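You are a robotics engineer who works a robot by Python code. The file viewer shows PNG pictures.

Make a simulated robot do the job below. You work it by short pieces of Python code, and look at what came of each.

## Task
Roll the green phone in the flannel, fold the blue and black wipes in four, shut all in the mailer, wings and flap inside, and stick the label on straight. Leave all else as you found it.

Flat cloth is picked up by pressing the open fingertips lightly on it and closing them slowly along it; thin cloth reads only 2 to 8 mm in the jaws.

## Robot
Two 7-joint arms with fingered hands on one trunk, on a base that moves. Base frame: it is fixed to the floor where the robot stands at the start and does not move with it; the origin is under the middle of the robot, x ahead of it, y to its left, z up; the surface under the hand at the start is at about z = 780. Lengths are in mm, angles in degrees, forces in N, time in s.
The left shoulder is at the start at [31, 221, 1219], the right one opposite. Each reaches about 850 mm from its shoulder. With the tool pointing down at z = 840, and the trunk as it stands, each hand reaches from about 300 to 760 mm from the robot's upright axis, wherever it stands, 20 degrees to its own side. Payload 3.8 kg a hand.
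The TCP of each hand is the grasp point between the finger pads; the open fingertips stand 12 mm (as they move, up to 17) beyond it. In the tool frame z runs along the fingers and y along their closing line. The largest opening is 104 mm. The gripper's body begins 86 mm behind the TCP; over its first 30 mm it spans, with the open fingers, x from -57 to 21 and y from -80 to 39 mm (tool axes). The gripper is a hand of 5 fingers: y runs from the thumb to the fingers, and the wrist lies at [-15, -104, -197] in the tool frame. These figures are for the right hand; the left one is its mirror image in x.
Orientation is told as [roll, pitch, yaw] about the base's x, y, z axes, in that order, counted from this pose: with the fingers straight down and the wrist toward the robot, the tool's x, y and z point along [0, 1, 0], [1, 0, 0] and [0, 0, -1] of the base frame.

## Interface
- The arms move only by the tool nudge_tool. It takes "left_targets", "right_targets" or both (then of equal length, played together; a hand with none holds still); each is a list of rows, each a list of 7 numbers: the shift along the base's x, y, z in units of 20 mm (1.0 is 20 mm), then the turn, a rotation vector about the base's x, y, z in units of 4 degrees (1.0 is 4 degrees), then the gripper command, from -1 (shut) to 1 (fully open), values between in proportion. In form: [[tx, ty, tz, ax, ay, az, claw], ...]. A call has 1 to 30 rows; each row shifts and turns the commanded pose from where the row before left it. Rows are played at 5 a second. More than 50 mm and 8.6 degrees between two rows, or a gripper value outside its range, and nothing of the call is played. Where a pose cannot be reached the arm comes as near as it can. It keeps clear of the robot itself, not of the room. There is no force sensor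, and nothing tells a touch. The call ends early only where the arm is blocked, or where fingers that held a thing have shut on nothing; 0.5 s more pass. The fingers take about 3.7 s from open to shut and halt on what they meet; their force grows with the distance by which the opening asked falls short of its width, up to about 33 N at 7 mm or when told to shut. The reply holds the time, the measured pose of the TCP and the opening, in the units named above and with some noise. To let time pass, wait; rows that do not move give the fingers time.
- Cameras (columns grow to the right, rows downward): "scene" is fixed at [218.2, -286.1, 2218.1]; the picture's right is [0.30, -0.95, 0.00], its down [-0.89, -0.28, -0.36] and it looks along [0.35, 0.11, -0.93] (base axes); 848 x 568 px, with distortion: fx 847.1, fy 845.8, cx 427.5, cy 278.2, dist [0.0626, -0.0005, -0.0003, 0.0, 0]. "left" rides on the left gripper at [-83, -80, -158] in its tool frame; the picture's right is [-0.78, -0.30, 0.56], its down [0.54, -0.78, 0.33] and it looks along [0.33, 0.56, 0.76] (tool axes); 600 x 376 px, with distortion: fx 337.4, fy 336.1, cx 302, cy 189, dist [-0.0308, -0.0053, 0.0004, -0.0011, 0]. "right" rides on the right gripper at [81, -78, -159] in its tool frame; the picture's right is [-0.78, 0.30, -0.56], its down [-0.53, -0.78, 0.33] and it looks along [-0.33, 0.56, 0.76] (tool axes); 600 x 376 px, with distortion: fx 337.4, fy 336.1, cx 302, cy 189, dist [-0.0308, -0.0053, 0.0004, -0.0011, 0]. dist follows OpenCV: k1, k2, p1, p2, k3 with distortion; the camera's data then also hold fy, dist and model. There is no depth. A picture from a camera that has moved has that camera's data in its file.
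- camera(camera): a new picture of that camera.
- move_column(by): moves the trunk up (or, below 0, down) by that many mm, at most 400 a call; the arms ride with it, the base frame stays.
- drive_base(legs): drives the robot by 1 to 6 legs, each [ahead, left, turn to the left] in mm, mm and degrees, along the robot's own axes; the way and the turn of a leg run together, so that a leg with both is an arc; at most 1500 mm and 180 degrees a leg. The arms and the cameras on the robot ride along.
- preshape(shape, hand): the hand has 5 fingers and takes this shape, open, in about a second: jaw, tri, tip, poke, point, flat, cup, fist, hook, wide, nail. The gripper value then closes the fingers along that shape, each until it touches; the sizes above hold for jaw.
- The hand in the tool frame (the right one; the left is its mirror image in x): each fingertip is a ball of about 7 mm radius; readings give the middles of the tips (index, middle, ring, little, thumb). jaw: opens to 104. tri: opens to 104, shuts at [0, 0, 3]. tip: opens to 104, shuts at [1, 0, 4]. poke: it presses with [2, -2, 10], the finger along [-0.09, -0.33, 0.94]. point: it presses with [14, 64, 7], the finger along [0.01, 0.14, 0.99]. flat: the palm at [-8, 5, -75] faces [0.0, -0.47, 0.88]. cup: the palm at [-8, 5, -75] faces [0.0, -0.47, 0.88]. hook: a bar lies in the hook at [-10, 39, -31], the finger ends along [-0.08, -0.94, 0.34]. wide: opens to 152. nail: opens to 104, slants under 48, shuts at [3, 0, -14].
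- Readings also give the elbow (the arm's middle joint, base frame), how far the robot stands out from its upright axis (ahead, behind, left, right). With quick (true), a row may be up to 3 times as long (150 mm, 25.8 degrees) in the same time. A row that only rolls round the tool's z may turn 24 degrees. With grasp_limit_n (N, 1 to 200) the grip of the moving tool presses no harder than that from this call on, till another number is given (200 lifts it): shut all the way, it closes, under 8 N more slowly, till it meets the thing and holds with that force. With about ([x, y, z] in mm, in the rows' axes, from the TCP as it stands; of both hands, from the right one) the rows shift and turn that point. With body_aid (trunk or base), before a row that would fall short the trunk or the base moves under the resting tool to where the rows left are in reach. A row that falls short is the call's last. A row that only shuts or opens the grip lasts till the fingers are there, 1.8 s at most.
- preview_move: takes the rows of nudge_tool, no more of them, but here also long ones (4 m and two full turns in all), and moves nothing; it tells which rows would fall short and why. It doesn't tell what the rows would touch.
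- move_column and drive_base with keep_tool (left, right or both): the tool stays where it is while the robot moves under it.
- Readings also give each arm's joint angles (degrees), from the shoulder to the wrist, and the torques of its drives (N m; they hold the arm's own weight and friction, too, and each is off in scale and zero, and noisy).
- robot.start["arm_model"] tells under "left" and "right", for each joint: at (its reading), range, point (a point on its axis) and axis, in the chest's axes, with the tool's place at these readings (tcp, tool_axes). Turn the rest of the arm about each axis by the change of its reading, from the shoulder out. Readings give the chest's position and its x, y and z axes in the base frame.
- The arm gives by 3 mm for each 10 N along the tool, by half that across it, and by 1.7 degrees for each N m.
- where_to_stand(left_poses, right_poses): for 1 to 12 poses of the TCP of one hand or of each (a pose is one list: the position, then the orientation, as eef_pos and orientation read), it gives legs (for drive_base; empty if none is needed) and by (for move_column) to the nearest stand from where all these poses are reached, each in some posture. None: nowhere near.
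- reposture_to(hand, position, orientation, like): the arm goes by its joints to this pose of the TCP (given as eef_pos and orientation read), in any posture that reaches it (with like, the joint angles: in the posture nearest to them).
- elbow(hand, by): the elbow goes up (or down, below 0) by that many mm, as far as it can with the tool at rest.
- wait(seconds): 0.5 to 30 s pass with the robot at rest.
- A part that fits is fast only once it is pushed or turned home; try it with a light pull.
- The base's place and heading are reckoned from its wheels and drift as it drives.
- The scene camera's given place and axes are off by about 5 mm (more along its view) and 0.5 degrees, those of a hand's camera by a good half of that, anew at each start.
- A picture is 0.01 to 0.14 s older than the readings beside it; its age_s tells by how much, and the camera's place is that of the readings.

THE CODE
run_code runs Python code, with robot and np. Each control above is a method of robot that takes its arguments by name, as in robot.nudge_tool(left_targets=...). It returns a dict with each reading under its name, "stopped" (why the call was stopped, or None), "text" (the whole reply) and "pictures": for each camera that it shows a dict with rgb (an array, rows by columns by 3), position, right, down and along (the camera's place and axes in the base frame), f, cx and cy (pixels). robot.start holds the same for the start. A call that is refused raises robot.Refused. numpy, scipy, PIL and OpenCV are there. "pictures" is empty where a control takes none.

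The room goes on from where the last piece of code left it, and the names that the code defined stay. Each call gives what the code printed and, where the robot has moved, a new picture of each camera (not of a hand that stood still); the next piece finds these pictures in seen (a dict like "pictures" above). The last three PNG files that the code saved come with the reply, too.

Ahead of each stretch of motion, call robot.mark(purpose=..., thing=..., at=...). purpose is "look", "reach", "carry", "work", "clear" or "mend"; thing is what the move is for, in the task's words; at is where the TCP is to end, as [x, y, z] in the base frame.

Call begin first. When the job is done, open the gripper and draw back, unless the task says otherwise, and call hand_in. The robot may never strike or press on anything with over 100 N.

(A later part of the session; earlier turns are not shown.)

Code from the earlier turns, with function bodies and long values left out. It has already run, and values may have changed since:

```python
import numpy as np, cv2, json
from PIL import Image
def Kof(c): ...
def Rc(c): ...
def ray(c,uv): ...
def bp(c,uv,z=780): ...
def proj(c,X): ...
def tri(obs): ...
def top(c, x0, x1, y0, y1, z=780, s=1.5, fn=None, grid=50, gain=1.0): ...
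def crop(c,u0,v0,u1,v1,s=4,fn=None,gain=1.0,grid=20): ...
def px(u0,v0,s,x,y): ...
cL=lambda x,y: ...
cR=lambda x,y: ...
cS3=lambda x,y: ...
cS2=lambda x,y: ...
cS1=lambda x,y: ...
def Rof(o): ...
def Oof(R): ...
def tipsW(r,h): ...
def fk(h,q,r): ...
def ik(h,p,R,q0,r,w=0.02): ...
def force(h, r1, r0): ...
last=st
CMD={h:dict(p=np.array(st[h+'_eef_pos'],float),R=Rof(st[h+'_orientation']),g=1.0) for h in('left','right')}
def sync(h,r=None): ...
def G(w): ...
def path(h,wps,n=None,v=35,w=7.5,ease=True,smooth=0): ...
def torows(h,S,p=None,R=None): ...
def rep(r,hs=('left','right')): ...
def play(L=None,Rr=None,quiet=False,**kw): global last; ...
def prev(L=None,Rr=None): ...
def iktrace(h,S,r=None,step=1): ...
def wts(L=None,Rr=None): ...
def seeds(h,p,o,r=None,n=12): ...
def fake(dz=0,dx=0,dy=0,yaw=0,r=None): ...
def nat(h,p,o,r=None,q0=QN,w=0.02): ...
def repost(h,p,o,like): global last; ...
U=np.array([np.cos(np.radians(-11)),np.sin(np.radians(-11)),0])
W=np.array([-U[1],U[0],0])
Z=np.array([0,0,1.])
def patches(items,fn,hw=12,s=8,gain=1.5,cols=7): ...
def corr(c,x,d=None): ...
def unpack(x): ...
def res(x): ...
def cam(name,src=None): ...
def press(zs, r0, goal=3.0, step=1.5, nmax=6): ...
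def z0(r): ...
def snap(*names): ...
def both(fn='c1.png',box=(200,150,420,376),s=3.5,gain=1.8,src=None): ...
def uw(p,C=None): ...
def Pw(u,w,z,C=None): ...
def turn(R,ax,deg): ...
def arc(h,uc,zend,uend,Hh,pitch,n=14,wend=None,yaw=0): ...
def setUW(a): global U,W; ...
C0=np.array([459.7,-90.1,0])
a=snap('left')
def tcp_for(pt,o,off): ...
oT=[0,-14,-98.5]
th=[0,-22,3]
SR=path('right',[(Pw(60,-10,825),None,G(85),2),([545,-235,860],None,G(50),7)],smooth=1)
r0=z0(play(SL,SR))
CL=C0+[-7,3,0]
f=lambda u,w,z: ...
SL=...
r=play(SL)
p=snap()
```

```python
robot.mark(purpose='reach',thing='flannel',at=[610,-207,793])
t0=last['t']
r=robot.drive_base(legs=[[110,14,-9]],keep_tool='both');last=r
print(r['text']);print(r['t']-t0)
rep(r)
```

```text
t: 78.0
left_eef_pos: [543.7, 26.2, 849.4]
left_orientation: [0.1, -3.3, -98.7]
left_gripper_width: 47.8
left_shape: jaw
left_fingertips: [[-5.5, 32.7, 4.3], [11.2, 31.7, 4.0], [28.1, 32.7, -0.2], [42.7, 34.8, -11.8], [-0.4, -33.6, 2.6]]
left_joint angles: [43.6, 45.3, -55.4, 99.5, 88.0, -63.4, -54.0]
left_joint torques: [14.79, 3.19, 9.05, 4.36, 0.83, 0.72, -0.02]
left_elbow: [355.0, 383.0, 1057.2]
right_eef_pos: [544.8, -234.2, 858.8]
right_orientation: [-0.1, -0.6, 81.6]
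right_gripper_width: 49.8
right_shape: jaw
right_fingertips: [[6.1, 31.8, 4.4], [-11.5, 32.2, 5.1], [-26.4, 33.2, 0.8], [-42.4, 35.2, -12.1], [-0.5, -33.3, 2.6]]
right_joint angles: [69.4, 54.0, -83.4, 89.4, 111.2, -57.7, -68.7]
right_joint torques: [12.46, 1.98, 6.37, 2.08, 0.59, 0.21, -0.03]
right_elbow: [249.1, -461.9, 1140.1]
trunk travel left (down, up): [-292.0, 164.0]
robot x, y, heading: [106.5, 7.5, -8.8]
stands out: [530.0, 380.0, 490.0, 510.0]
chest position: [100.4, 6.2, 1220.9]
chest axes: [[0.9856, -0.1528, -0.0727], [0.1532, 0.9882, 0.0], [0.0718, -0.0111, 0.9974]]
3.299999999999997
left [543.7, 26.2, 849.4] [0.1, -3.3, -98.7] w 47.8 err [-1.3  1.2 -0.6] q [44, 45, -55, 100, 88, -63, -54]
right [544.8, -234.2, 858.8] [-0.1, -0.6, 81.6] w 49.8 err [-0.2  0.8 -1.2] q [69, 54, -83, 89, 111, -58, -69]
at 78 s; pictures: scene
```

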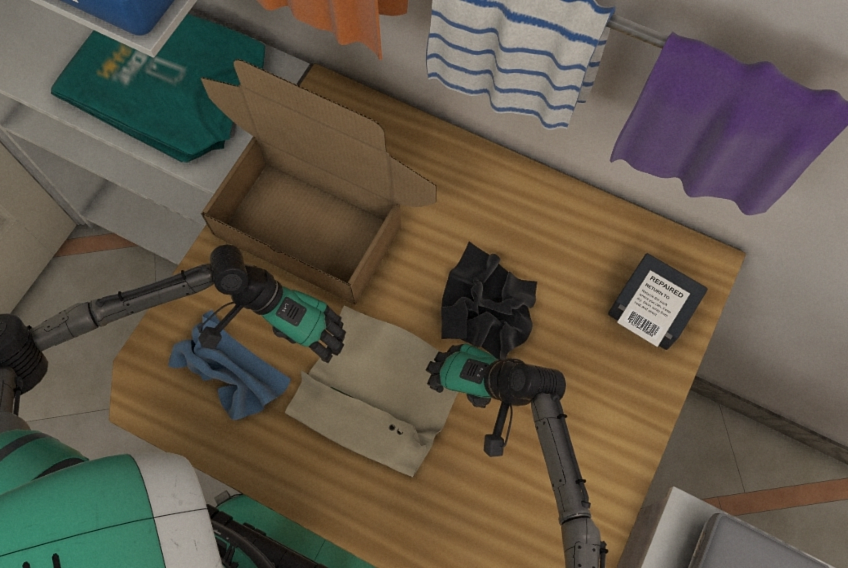

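```python
sync('left');sync('right')
FLc=np.array([652.5,9,0]);FRc=np.array([614,-238,0])
oL=[0,-1.5,-98.5];oR=[0,-1.5,81.5]
oLl=turn(Rof(oL),W,-5)
SL=path('left',[(FLc-22*U-38*W+Z*835,oLl,G(50),5),(FLc-20*U-38*W+Z*812,None,None,2)],smooth=1)
SR=path('right',[(FRc-14*U+38*W+Z*838,oR,G(50),5),(FRc-12*U+38*W+Z*812,None,None,2)],smooth=1)
iktrace('left',SL,step=9);iktrace('right',SR,step=12)
r=play(SL,SR)
p=snap();both(src=p,box=(150,150,450,376),s=2.6)
def tipview(p,r,h,half=70,z=782.5,s=5,gain=1.4):
    c=np.array(r[h+'_eef_pos']);x0,x1,y0,y1=int(c[0]-half),int(c[0]+half),int(c[1]-half),int(c[1]+half)
    im=top(cam(h,p),x0,x1,y0,y1,z=z,s=s,gain=gain,grid=20)
    for t in tipsW(r,h): cv2.circle(im,(int((y1-t[1])*s),int((x1-t[0])*s)),int(3*s),(255,0,0),1)
    return im
def tipviews(p,fn='t1.png',hs=('left','right'),**k): Image.fromarray(np.hstack([tipview(p,last,h,**k) for h in hs])).save(fn)
tipviews(p)
```

```text
0 [560.  16. 847.] [  1.  -3. -99.] [ 45.  42. -56.  96.  87. -64. -55.] 0.0 0.0 elbow [ 365.  369. 1054.]
6 [627. -26. 812.] [  5.  -1. -99.] [ 51.  28. -59.  74.  84. -61. -64.] 0.0 0.0 elbow [ 396.  300. 1045.]
0 [ 557. -227.  855.] [-0. -1. 82.] [ 69.  51. -83.  86. 111. -58. -69.] 0.0 0.0 elbow [ 260. -453. 1135.]
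6 [ 608. -199.  812.] [ 0. -1. 82.] [ 68.  37. -83.  67. 113. -58. -76.] 0.0 0.0 elbow [ 307. -401. 1108.]
left [627.2, -26.0, 812.0] [5.1, -1.3, -98.6] w 47.8 err [ 0.1 -0.4  0. ] q [51, 28, -58, 74, 83, -62, -64]
right [607.4, -198.8, 812.2] [-0.2, -1.3, 81.6] w 49.8 err [-0.3 -0.2  0.2] q [67, 36, -82, 67, 111, -58, -76]
at 80 s; pictures: scene, right, left, c1.png, t1.png
```

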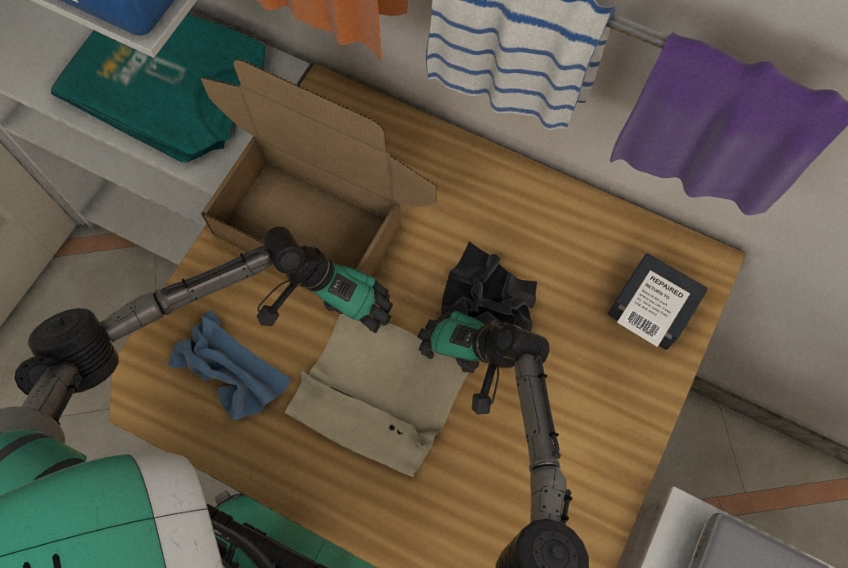

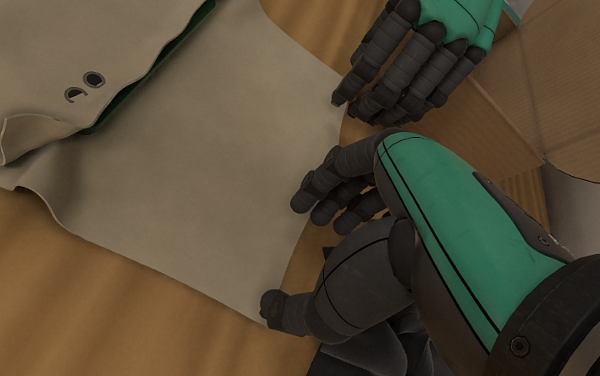

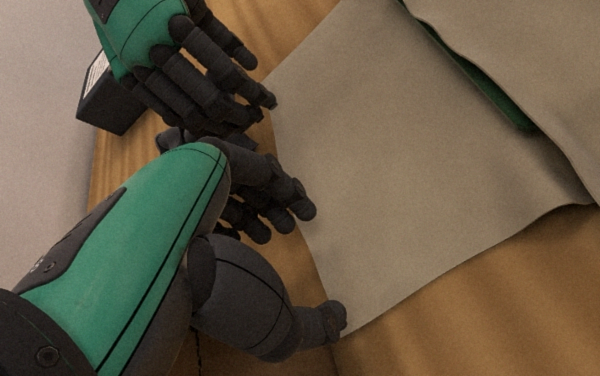

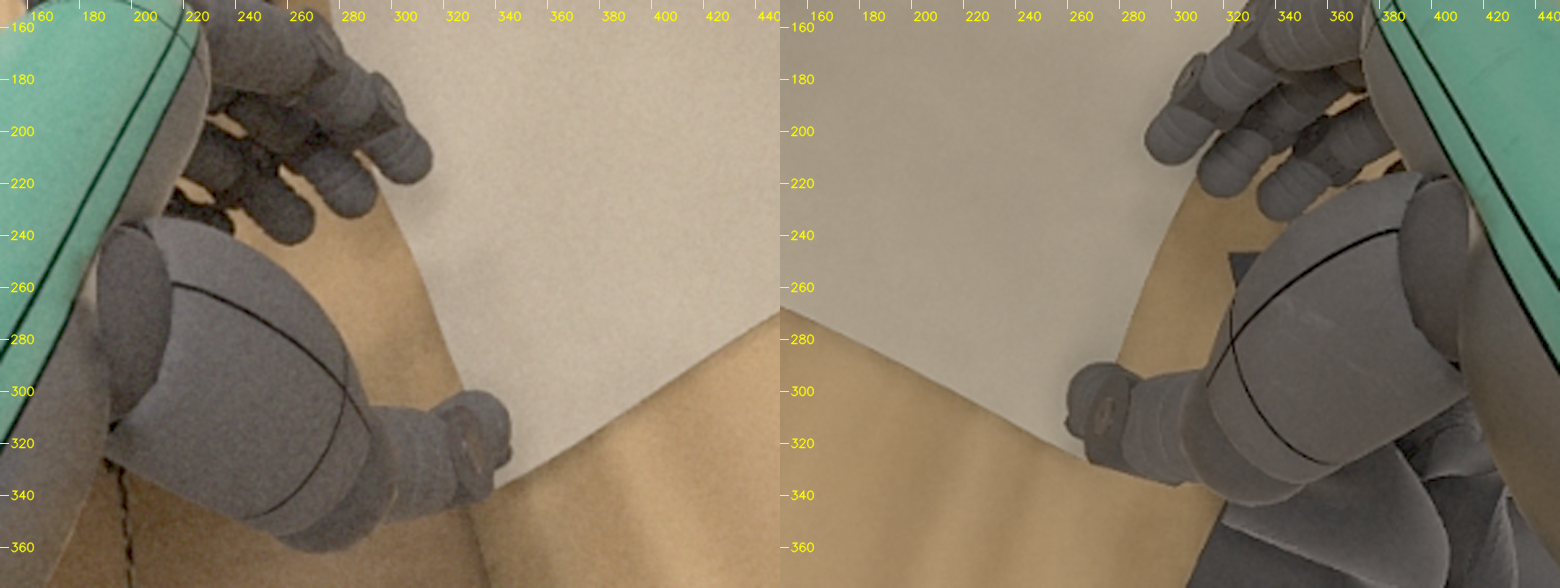

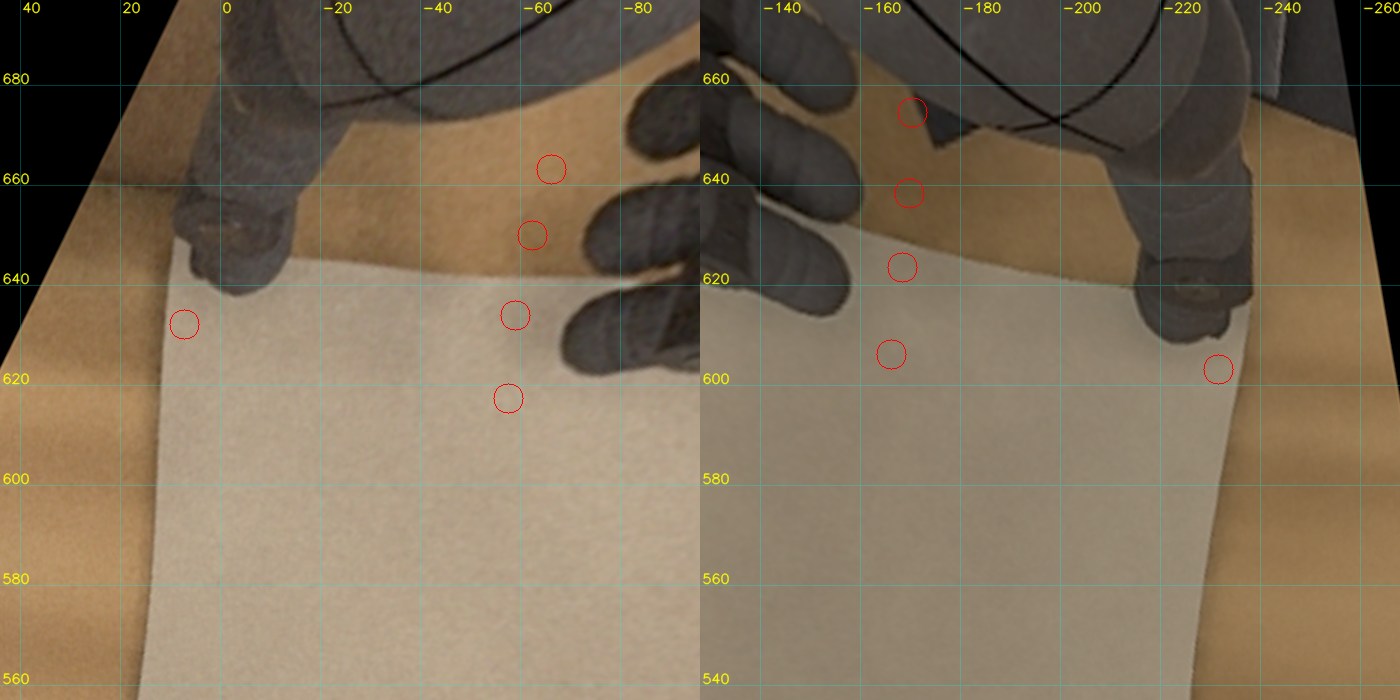

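```python
pL=CMD['left']['p']*[1,1,0]+[3.5,-3,0];pR=CMD['right']['p']*[1,1,0]+[1.5,1.5,0]
r0=z0(play(path('left',[(pL+Z*798,turn(Rof(oL),W,-2.5),None,3)]),path('right',[(pR+Z*798,None,None,3)])))
r=press({'left':791.5,'right':790.8},r0,goal=3,step=1)
robot.mark(purpose='work',thing='flannel',at=list(CMD['right']['p']))
r=play(path('left',[(None,None,G(24),9)]),path('right',[(None,None,G(24),9)]))
print(force('left',r,r0),force('right',r,r0))
p=snap('left','right');both(src=p,box=(150,150,450,376),s=2.6)
```

```text
left [630.5, -28.4, 798.2] [2.4, -1.5, -98.6] w 47.8 err [-0.1  0.2  0.2] q [51, 24, -58, 68, 84, -63, -66]
right [609.2, -197.2, 797.7] [-0.1, -1.3, 81.6] w 49.8 err [-0.  -0.1 -0.3] q [66, 35, -81, 64, 111, -58, -77]
left 791.5 e 0.6 F [0.6 0.3 0.6]
right 790.8 e 2.2 F [-1.4 -0.7  5.1]
left 790.5 e 0.2 F [-0.4  1.4  1.9]
left 789.5 e 0.9 F [-0.   1.1  3.5]
left [630.4, -28.3, 790.2] [2.5, -1.5, -98.5] w 25.1 err [-0.2  0.3  0.7] q [51, 24, -58, 66, 84, -63, -67]
right [609.1, -195.9, 792.1] [-0.1, -1.6, 81.6] w 22.6 err [-0.1  1.2  1.3] q [66, 34, -83, 63, 113, -57, -79]
[0.29999097 0.31247425 1.4681069 ] [0.54248306 1.7129257  2.78791139]
at 86 s; pictures: scene, right, left, c1.png
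```

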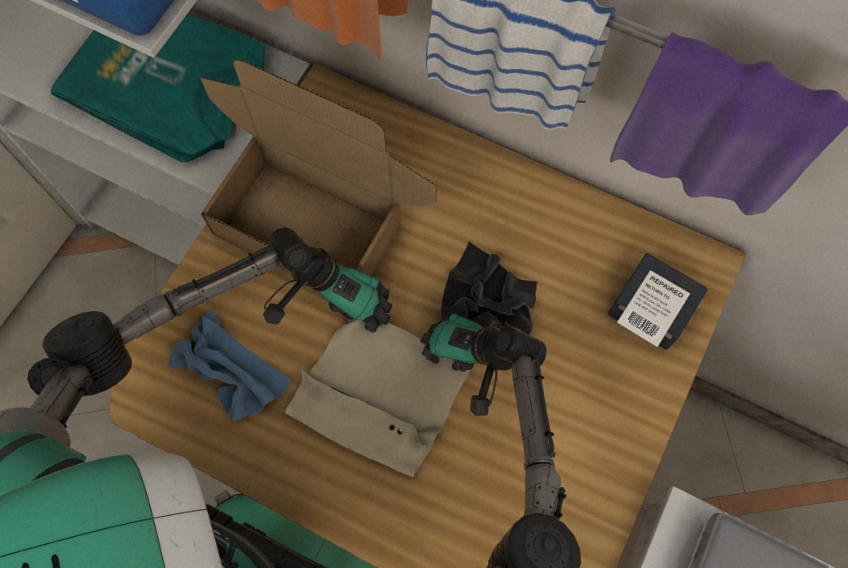

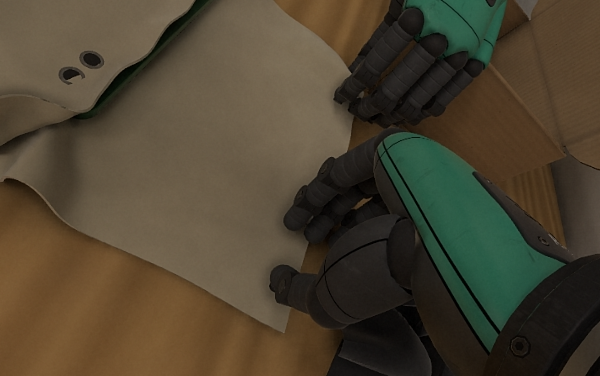

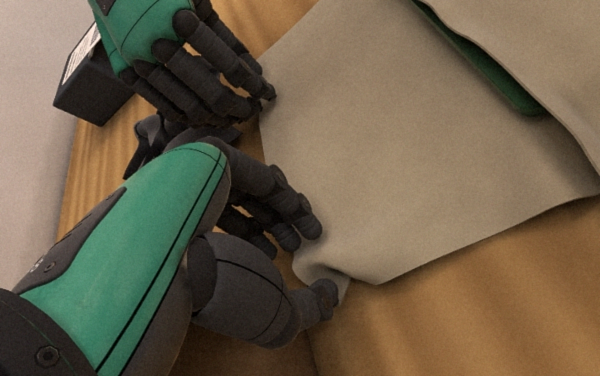

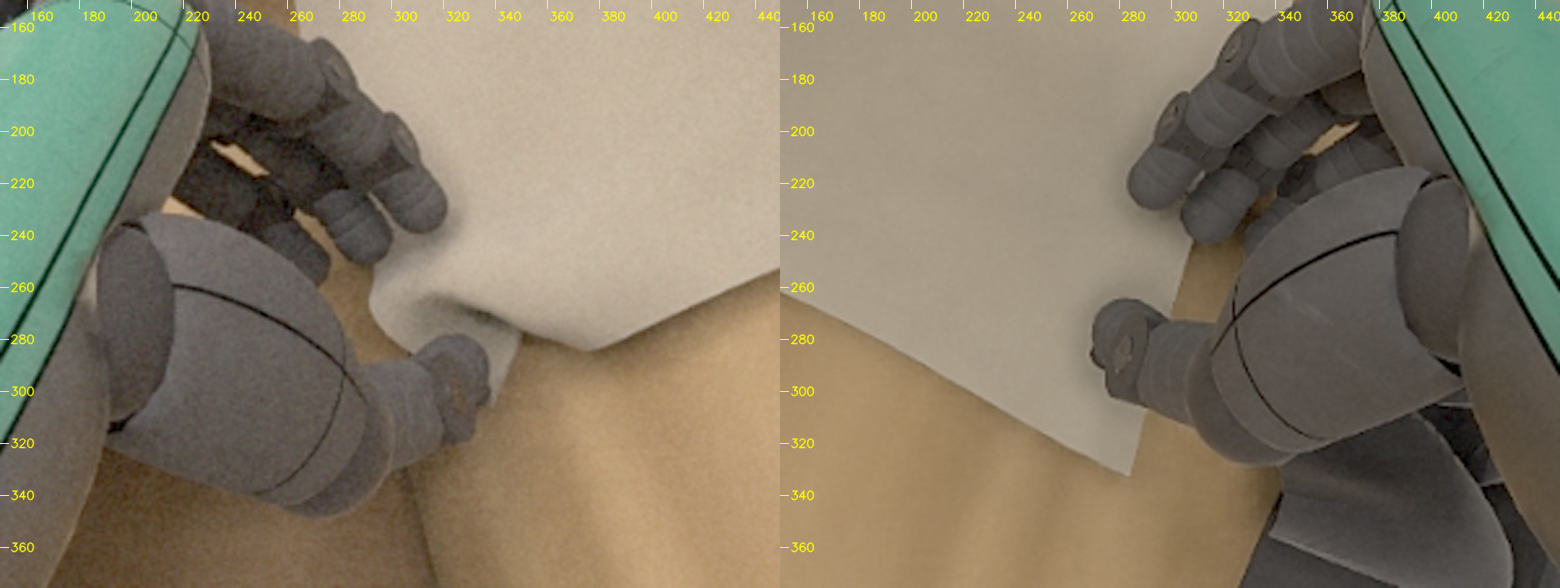

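```python
c=bp(cam('right',p),(283.5,332.3),782);c[2]=0;print(c)
pR=c-9*U+31*W
robot.mark(purpose='mend',thing='flannel',at=list(pR+Z*792))
SL=path('left',[(CMD['left']['p']-Z*1,None,-1,8)])
SR=path('right',[(CMD['right']['p']+Z*7,None,None,1),(pR+Z*798,[0,-2,81.5],G(56),5),(None,None,None,3)])
r0=z0(play(SL,SR));print(r0['left_fingertips'])
r=press({'right':792},r0,goal=2,step=.8)
a=snap('right')
r=play(Rr=path('right',[(None,None,G(30),9)]))
print(force('right',r,r0))
p=snap('left','right');Image.fromarray(np.hstack([crop(x,190,170,400,376,2.6,None,1.8) for x in(p['left'],a['right'],p['right'])])).save('c1.png')
```

```text
[ 618.55732989 -238.92758783    0.        ]
left [630.7, -28.7, 789.9] [2.5, -1.5, -98.6] w 6.6 err [ 0.1 -0.1  1.4] q [51, 24, -58, 66, 84, -63, -68]
right [613.5, -207.3, 797.8] [0.2, -2.1, 81.5] w 54.0 err [-0.7 -0.4 -0.2] q [66, 34, -82, 61, 114, -59, -80]
[[-7.3, 12.2, 3.4], [10.5, 7.9, 1.8], [28.0, 6.9, 0.0], [43.6, 8.1, -11.3], [-1.9, -1.4, 0.2]]
right 792 e 0.9 F [0.7 0.6 0.6]
right 791.2 e 1.5 F [-1.1 -1.   3.2]
right [613.9, -206.2, 792.1] [0.2, -2.0, 81.5] w 30.1 err [-0.3  0.7  0.9] q [65, 34, -81, 60, 114, -59, -81]
[0.58937467 2.33901563 0.97684576]
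at 93 s; pictures: scene, right, left, c1.png
```

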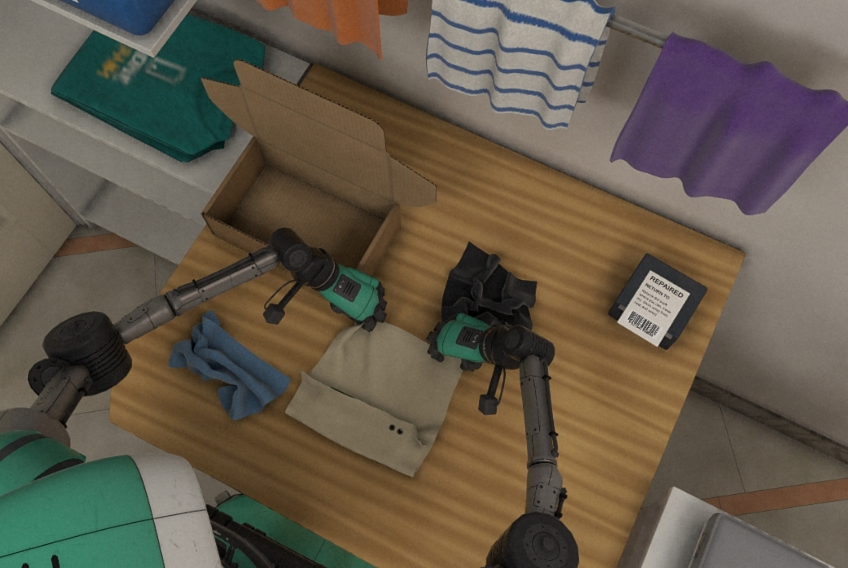

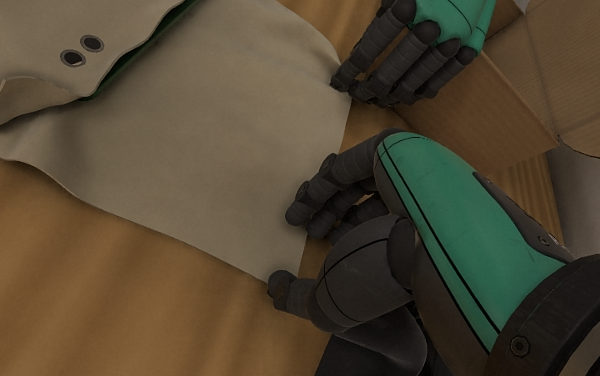

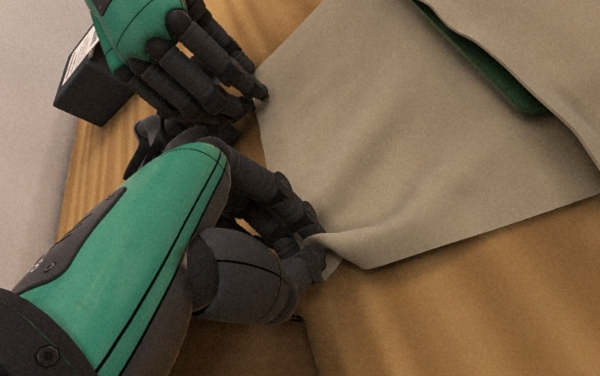

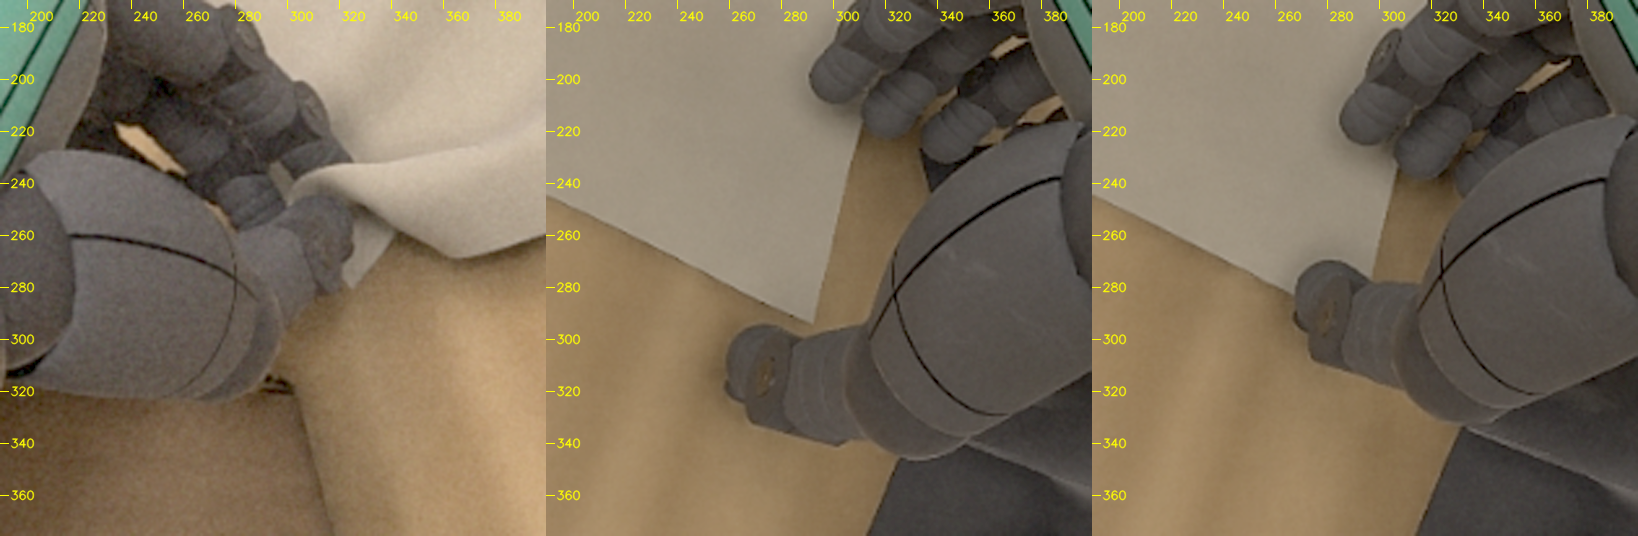

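```python
r=play(Rr=path('right',[(CMD['right']['p']+7*W-Z*.7,None,G(16),6)]))
print(force('right',r,r0),r['right_fingertips'])
p=snap('right');both(src=p,box=(150,150,450,376),s=3.5)
```

```text
right [615.1, -199.0, 792.3] [0.1, -2.1, 81.5] w 16.0 err [-0.2  1.   1.8] q [65, 33, -81, 60, 113, -59, -80]
[-0.69017525  1.12632814  2.76353326] [[6.4, 14.9, 4.3], [-10.9, 14.8, 4.0], [-26.3, 15.5, 0.7], [-42.7, 18.0, -12.5], [-0.5, -14.1, 3.4]]
at 94 s; pictures: scene, right, c1.png
```

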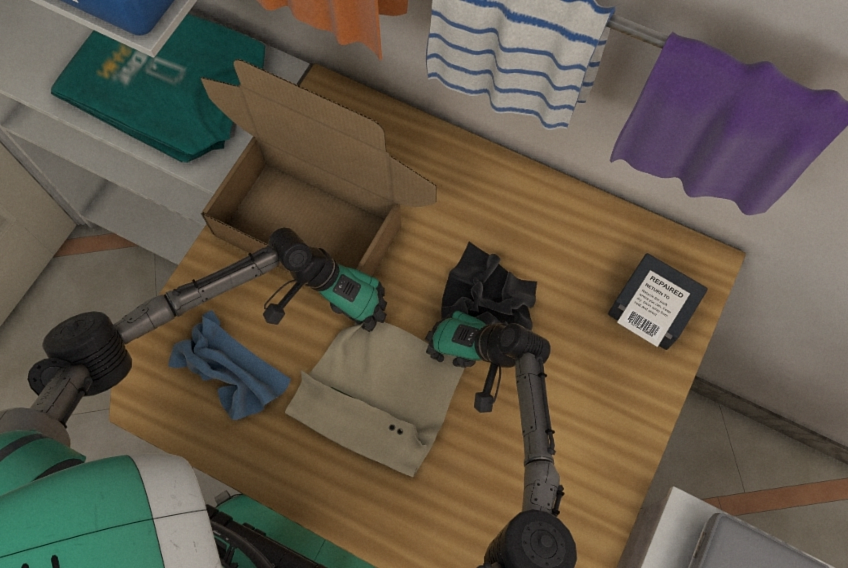

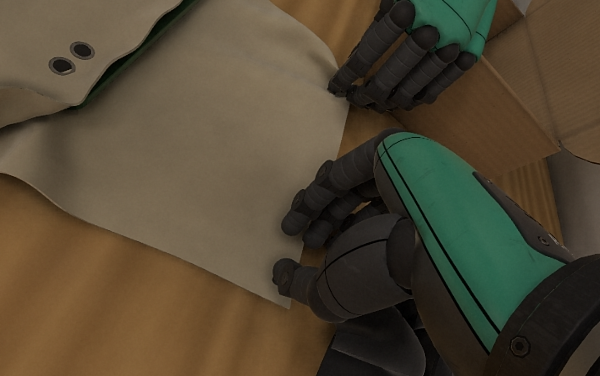

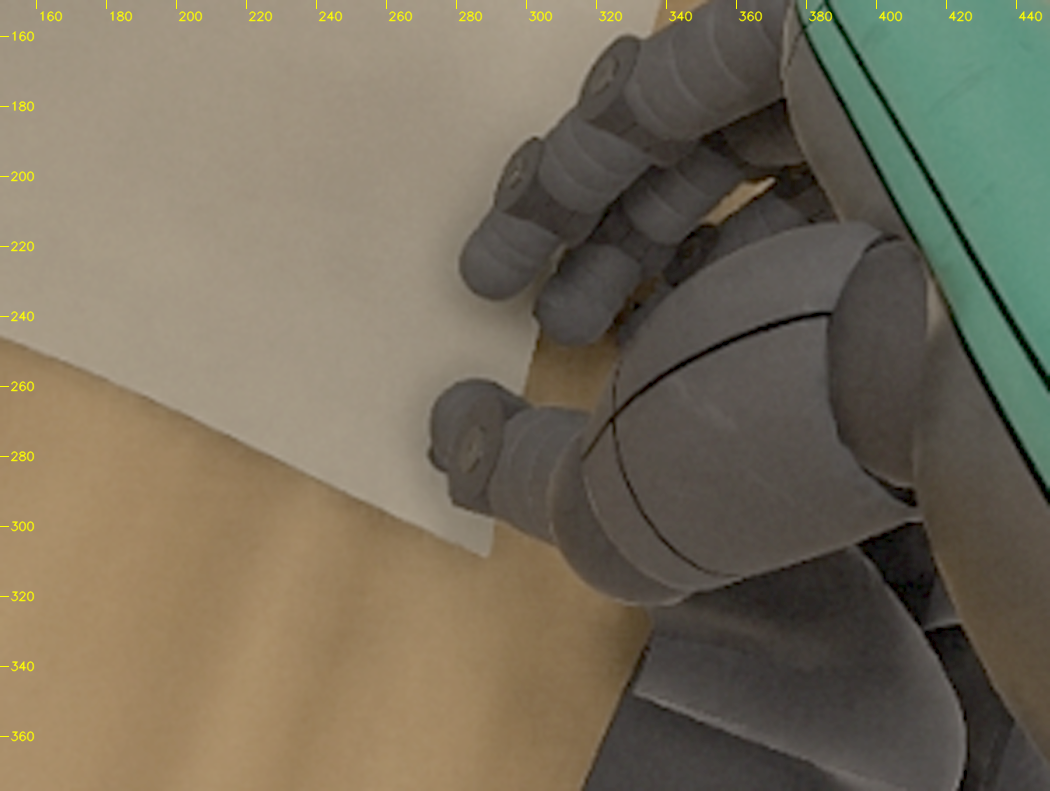

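```python
c=bp(cam('right',p),(289,308.5),782);c[2]=0;print(c)
oR6=[0,-6,81.5]
t0=c-9*U+7*W
def thumb_tcp(pt,o,w): return tcp_for(pt,o,[0,-(w/2+7),3])
r0=z0(play(Rr=path('right',[(CMD['right']['p']+Z*6,None,G(20),1),(thumb_tcp(t0+Z*793,oR6,50),oR6,G(50),5),(None,None,None,3)])))
zt=thumb_tcp(t0+Z*787.2,oR6,50)[2]
r=press({'right':zt},r0,goal=2,step=.8)
a=snap('right')
r=play(Rr=path('right',[(CMD['right']['p']+18*W,None,None,6)]))
print(force('right',r,r0),tipsW(r,'right').round(1))
p=snap('right');Image.fromarray(np.hstack([crop(x,150,150,400,376,3,None,1.8) for x in(a['right'],p['right'])])).save('c1.png')
```

```text
[ 625.35692357 -229.02235001    0.        ]
right [622.0, -189.7, 799.7] [0.0, -5.8, 81.6] w 49.0 err [-0.1 -0.1  0.4] q [64, 32, -79, 58, 116, -60, -83]
right 793.5284765106697 e 1.1 F [-1.4 -1.3  3.7]
right [624.6, -171.4, 794.7] [-0.1, -5.6, 81.6] w 49.4 err [-0.2  0.4  1.2] q [64, 30, -79, 57, 115, -59, -82]
[-1.97090335 -1.85798786  4.57388857] [[ 623.6 -138.8  793.3]
 [ 640.3 -141.4  794.7]
 [ 655.8 -144.4  796.6]
 [ 672.5 -143.9  809.7]
 [ 620.6 -202.5  788.6]]
at 99 s; pictures: scene, right, c1.png
```

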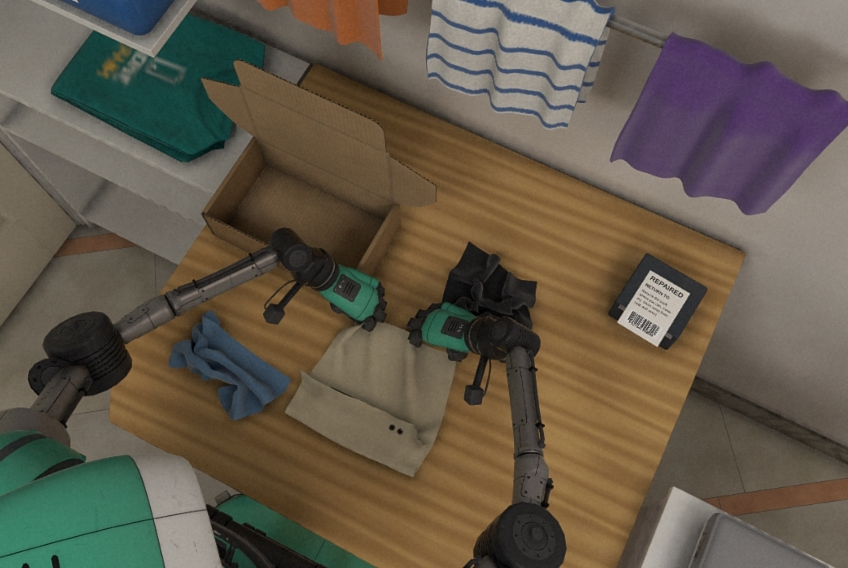

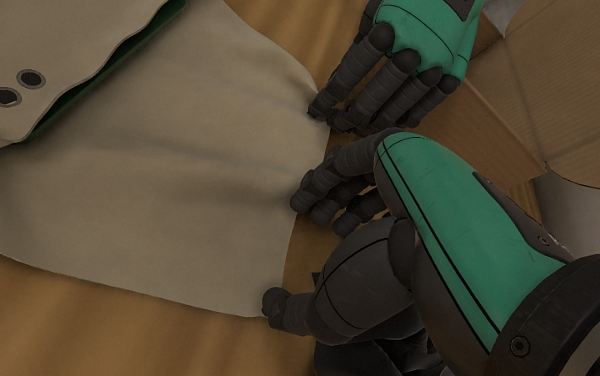

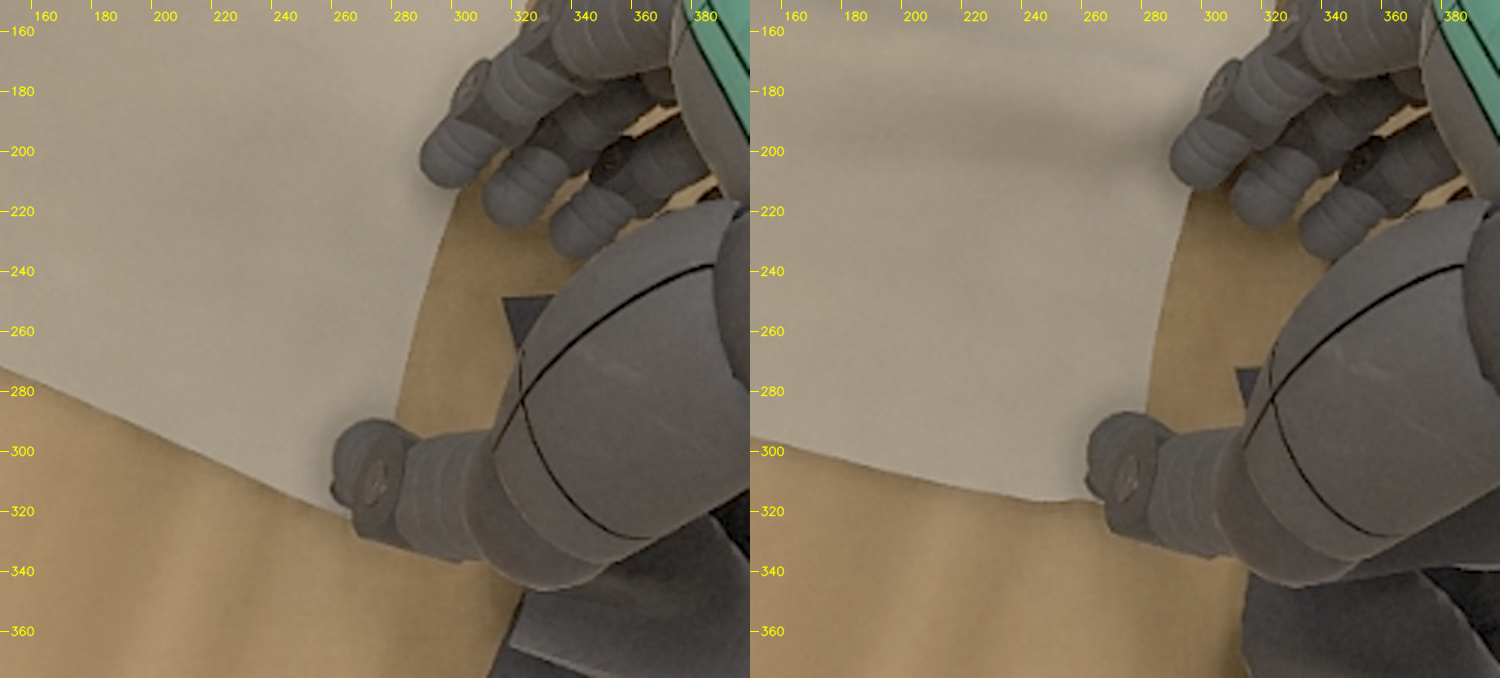

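```python
tp=CMD['right']['p']+CMD['right']['R']@np.array([0,-32,3])
o=[0,-2.5,89]
r=play(Rr=path('right',[(thumb_tcp(tp,[0,-5,89],50),[0,-5,89],None,2),(thumb_tcp(tp-Z*.8,o,50),o,None,2)]))
print(force('right',r,r0),tipsW(r,'right').round(1))
a=snap('right')
r=play(Rr=path('right',[(None,None,G(26),8)]))
print(force('right',r,r0),tipsW(r,'right').round(1))
p=snap('right');Image.fromarray(np.hstack([crop(x,150,150,400,376,3,None,1.8) for x in(a['right'],p['right'])])).save('c1.png')
```

```text
right [620.7, -170.0, 792.8] [0.0, -2.5, 89.0] w 50.1 err [-0.   1.1  2. ] q [67, 26, -82, 53, 115, -63, -86]
[-0.56973738  0.2309787   3.80954713] [[ 615.5 -137.9  789.7]
 [ 632.4 -138.3  791.1]
 [ 648.1 -139.2  793. ]
 [ 664.7 -135.8  805.8]
 [ 620.  -202.   789.2]]
right [620.5, -169.4, 793.0] [0.0, -2.6, 89.0] w 25.3 err [-0.2  1.7  2.2] q [67, 26, -82, 53, 115, -63, -86]
[-1.04822618  1.33603385  3.96697874] [[ 615.1 -148.9  789.7]
 [ 631.6 -149.5  789.6]
 [ 648.6 -148.8  793.2]
 [ 662.  -149.1  807. ]
 [ 620.5 -188.4  789.1]]
at 104 s; pictures: scene, right, c1.png
```

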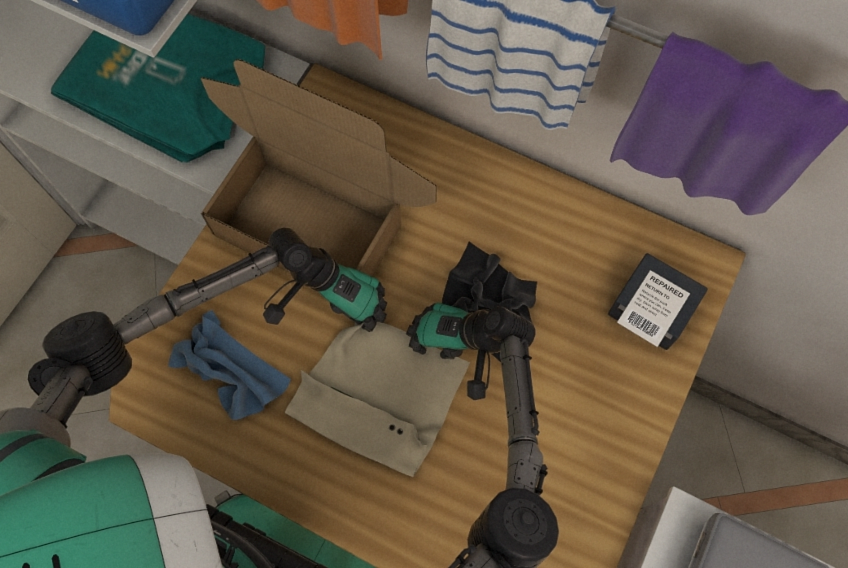

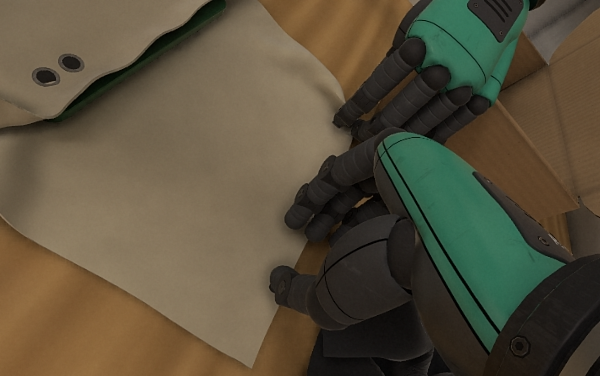

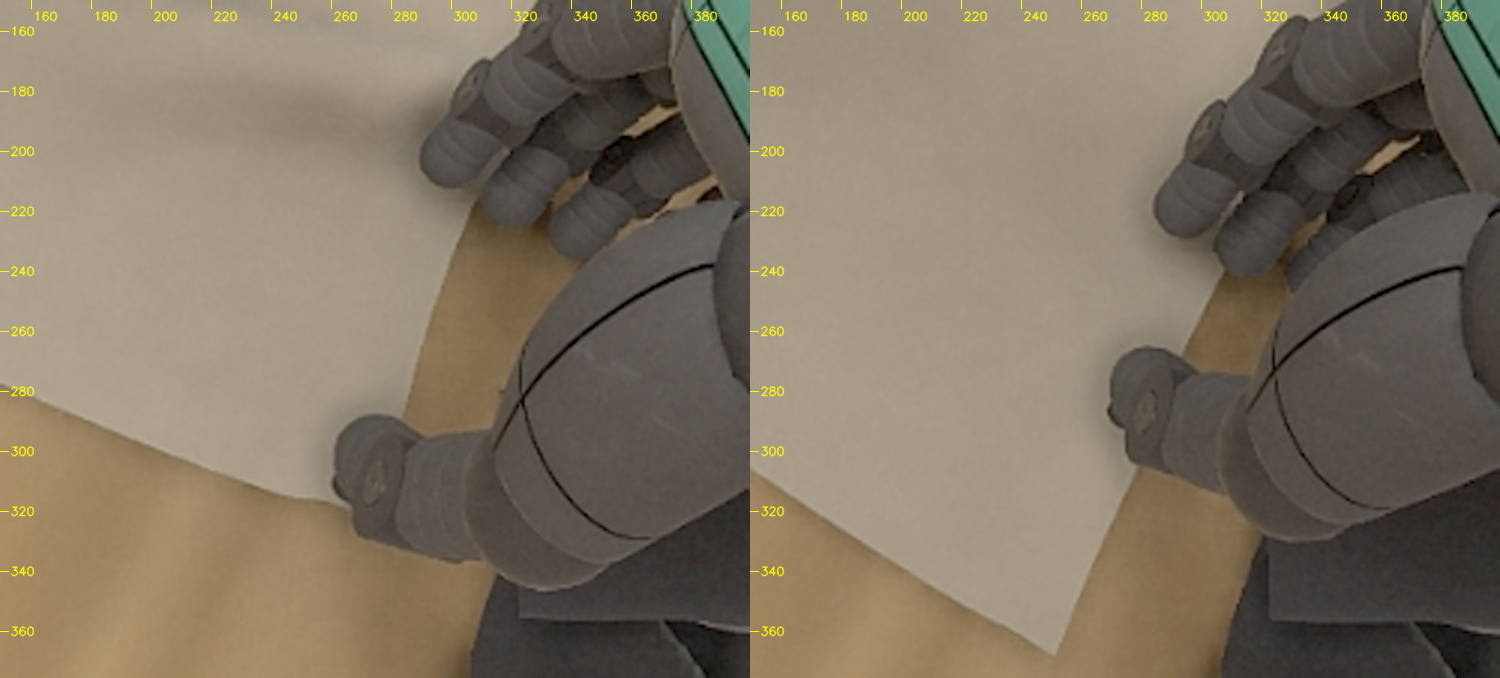

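```python
c=bp(cam('right',p),(251.5,367.5),782);c[2]=0;c2=bp(cam('right',p),(302,248),782);print(c,c2)
o=[0,-3.2,81.5]
t0=c-11*U+8*W
r0=z0(play(Rr=path('right',[(CMD['right']['p']+Z*8,None,G(30),1),(thumb_tcp(t0+Z*794,o,48),o,G(48),5),(None,None,None,2)])))
zt=thumb_tcp(t0+Z*783.5,o,48)[2]
r=press({'right':zt},r0,goal=9,step=1,nmax=1)
def wrench(h,r1,r0):
    p,R,pts,axs=fk(h,r1[h+'_joint angles'],r1)
    J=np.c_[np.cross(axs,(p-pts)/1000.),axs]
    d=np.array(r1[h+'_joint torques'])-np.array(r0[h+'_joint torques']);wt=np.array([1,1,1,1.5,4,4,4.])
    w=-np.linalg.lstsq(J*wt[:,None],d*wt,rcond=None)[0];return w[:3].round(1),(R.T@w[3:]).round(2)
print(wrench('right',r,r0),r['right_orientation'],tipsW(r,'right').round(1))
a=snap('right')
r=play(Rr=path('right',[(None,None,G(26),8)]))
print(wrench('right',r,r0),tipsW(r,'right').round(1))
p=snap('right');Image.fromarray(np.hstack([crop(x,150,150,400,376,3,None,1.8) for x in(a['right'],p['right'])])).save('c1.png')
```

```text
[ 623.58419126 -232.64119467    0.        ] [ 631.66725274 -159.28617425  782.        ]
right [617.6, -192.0, 798.9] [0.0, -2.9, 81.4] w 47.0 err [-0.8  0.7  0.2] q [66, 33, -81, 61, 114, -59, -80]
right 788.225788947334 e 4.7 F [-2.6 -1.7  8.7]
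(array([-9.3, -1. , 10.5]), array([ 0.05, -1.81,  0.92])) [-0.1, -2.7, 81.4] [[ 616.9 -160.4  790.5]
 [ 633.7 -162.7  790.8]
 [ 650.2 -165.3  794.3]
 [ 664.1 -166.8  806.4]
 [ 613.6 -224.1  788.8]]
right [618.3, -190.8, 792.9] [-0.1, -2.9, 81.4] w 25.0 err [-0.1  1.9  4.7] q [65, 32, -81, 59, 114, -58, -80]
(array([-1.8,  1.9,  6.5]), array([-0.09, -0.37,  0.18])) [[ 614.8 -170.6  789.7]
 [ 632.  -172.3  790.3]
 [ 649.2 -175.7  792.7]
 [ 664.1 -175.8  806.7]
 [ 616.  -208.8  788.5]]
at 108 s; pictures: scene, right, c1.png
```

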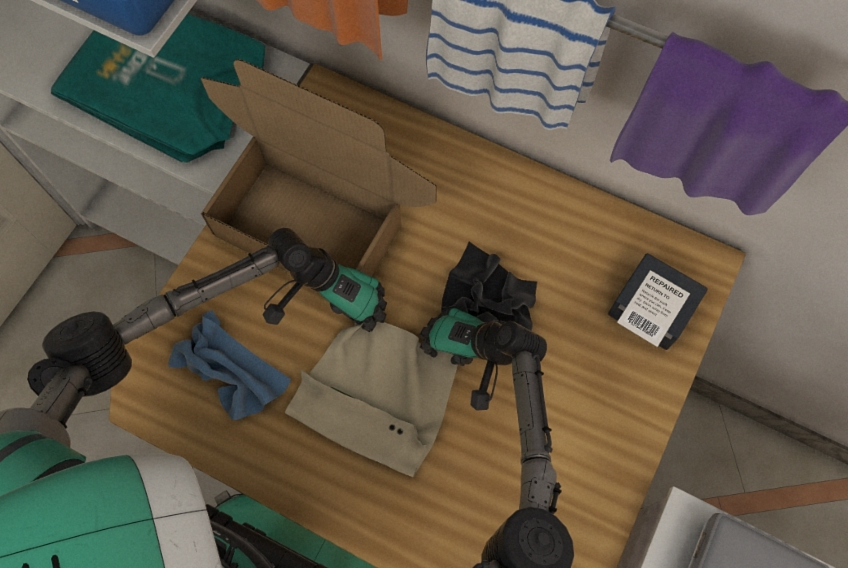

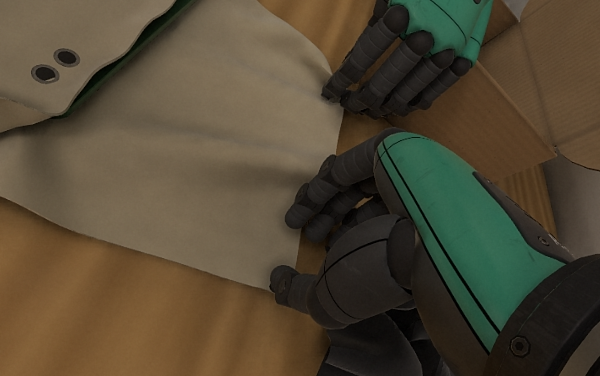

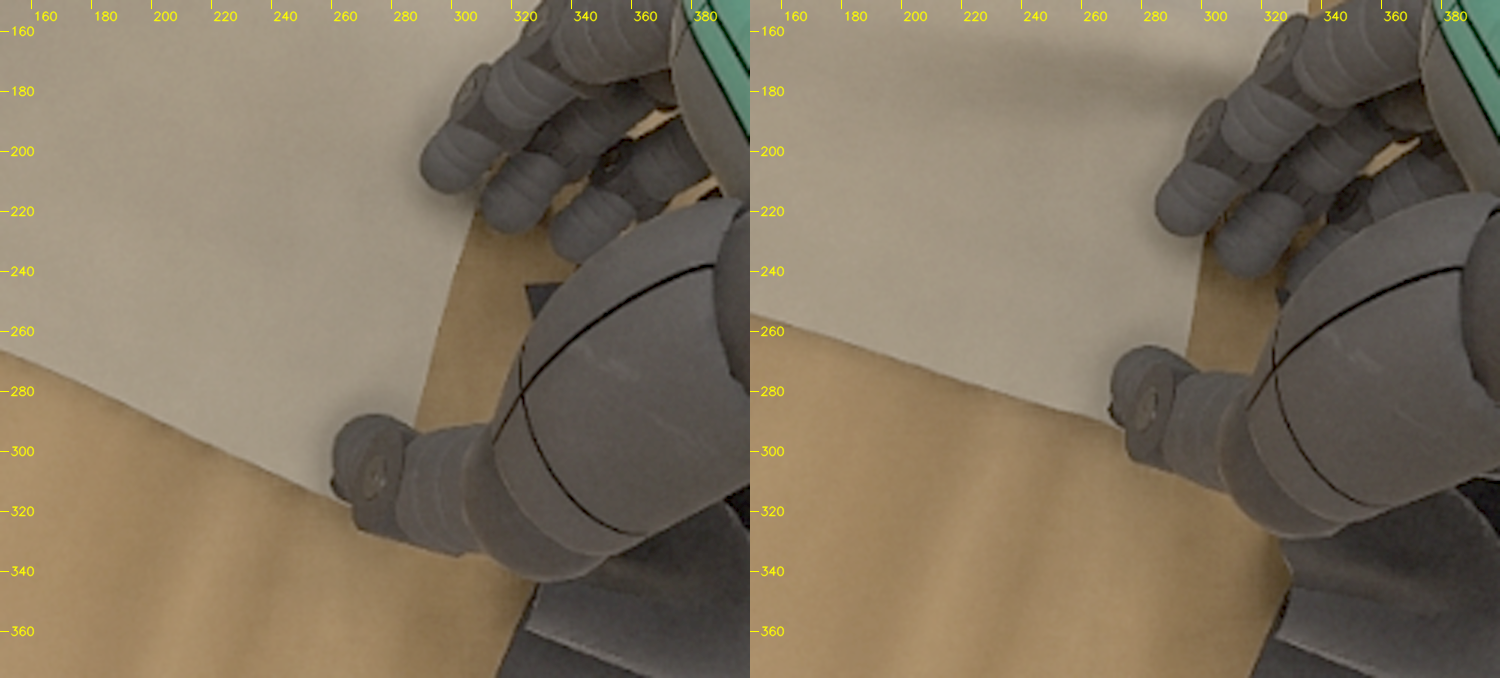

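```python
Rp=cam('right',p);print(bp(Rp,[(290,170),(290,150),(290,190)],785).round(0))
tp=tipsW(r,'right')[4];tp[2]=786.5
oa=[0,-12,83];ob=[0,-1.9,85]
SR=path('right',[(thumb_tcp(tp,oa,30),oa,G(30),2),(thumb_tcp(tp,oa,72),oa,G(72),8),(thumb_tcp(tp-Z*1.5,ob,72),ob,None,4)])
r=play(Rr=SR);print(force('right',r,r0),tipsW(r,'right').round(1))
a=snap('right')
r=play(Rr=path('right',[(CMD['right']['p']+4*W,[0,-2.5,85],G(40),9)]))
print(force('right',r,r0),tipsW(r,'right').round(1))
p=snap('right');Image.fromarray(np.hstack([crop(x,150,120,400,376,3,None,1.8) for x in(a['right'],p['right'])])).save('c1.png')
```

```text
[[ 609. -134.  785.]
 [ 606. -118.  785.]
 [ 612. -148.  785.]]
right [620.4, -167.0, 792.8] [-0.3, -1.6, 84.6] w 61.6 err [ 0.7 -1.   3.4] q [67, 28, -83, 58, 113, -59, -80]
[-1.88881452 -2.74021604  5.44979472] [[ 617.5 -130.   789.7]
 [ 634.8 -128.9  791.4]
 [ 651.8 -132.3  792.8]
 [ 666.6 -131.3  806.3]
 [ 617.3 -202.5  789.3]]
right [620.1, -161.2, 792.7] [-0.2, -2.3, 84.9] w 39.4 err [-0.2  0.9  3.3] q [66, 28, -83, 57, 113, -59, -81]
[-1.29735022  0.58383524  5.83303265] [[ 616.9 -134.2  790.1]
 [ 633.6 -135.3  789.7]
 [ 650.8 -136.8  793.3]
 [ 665.8 -136.5  806.1]
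 [ 617.5 -189.2  789. ]]
at 115 s; pictures: scene, right, c1.png
```

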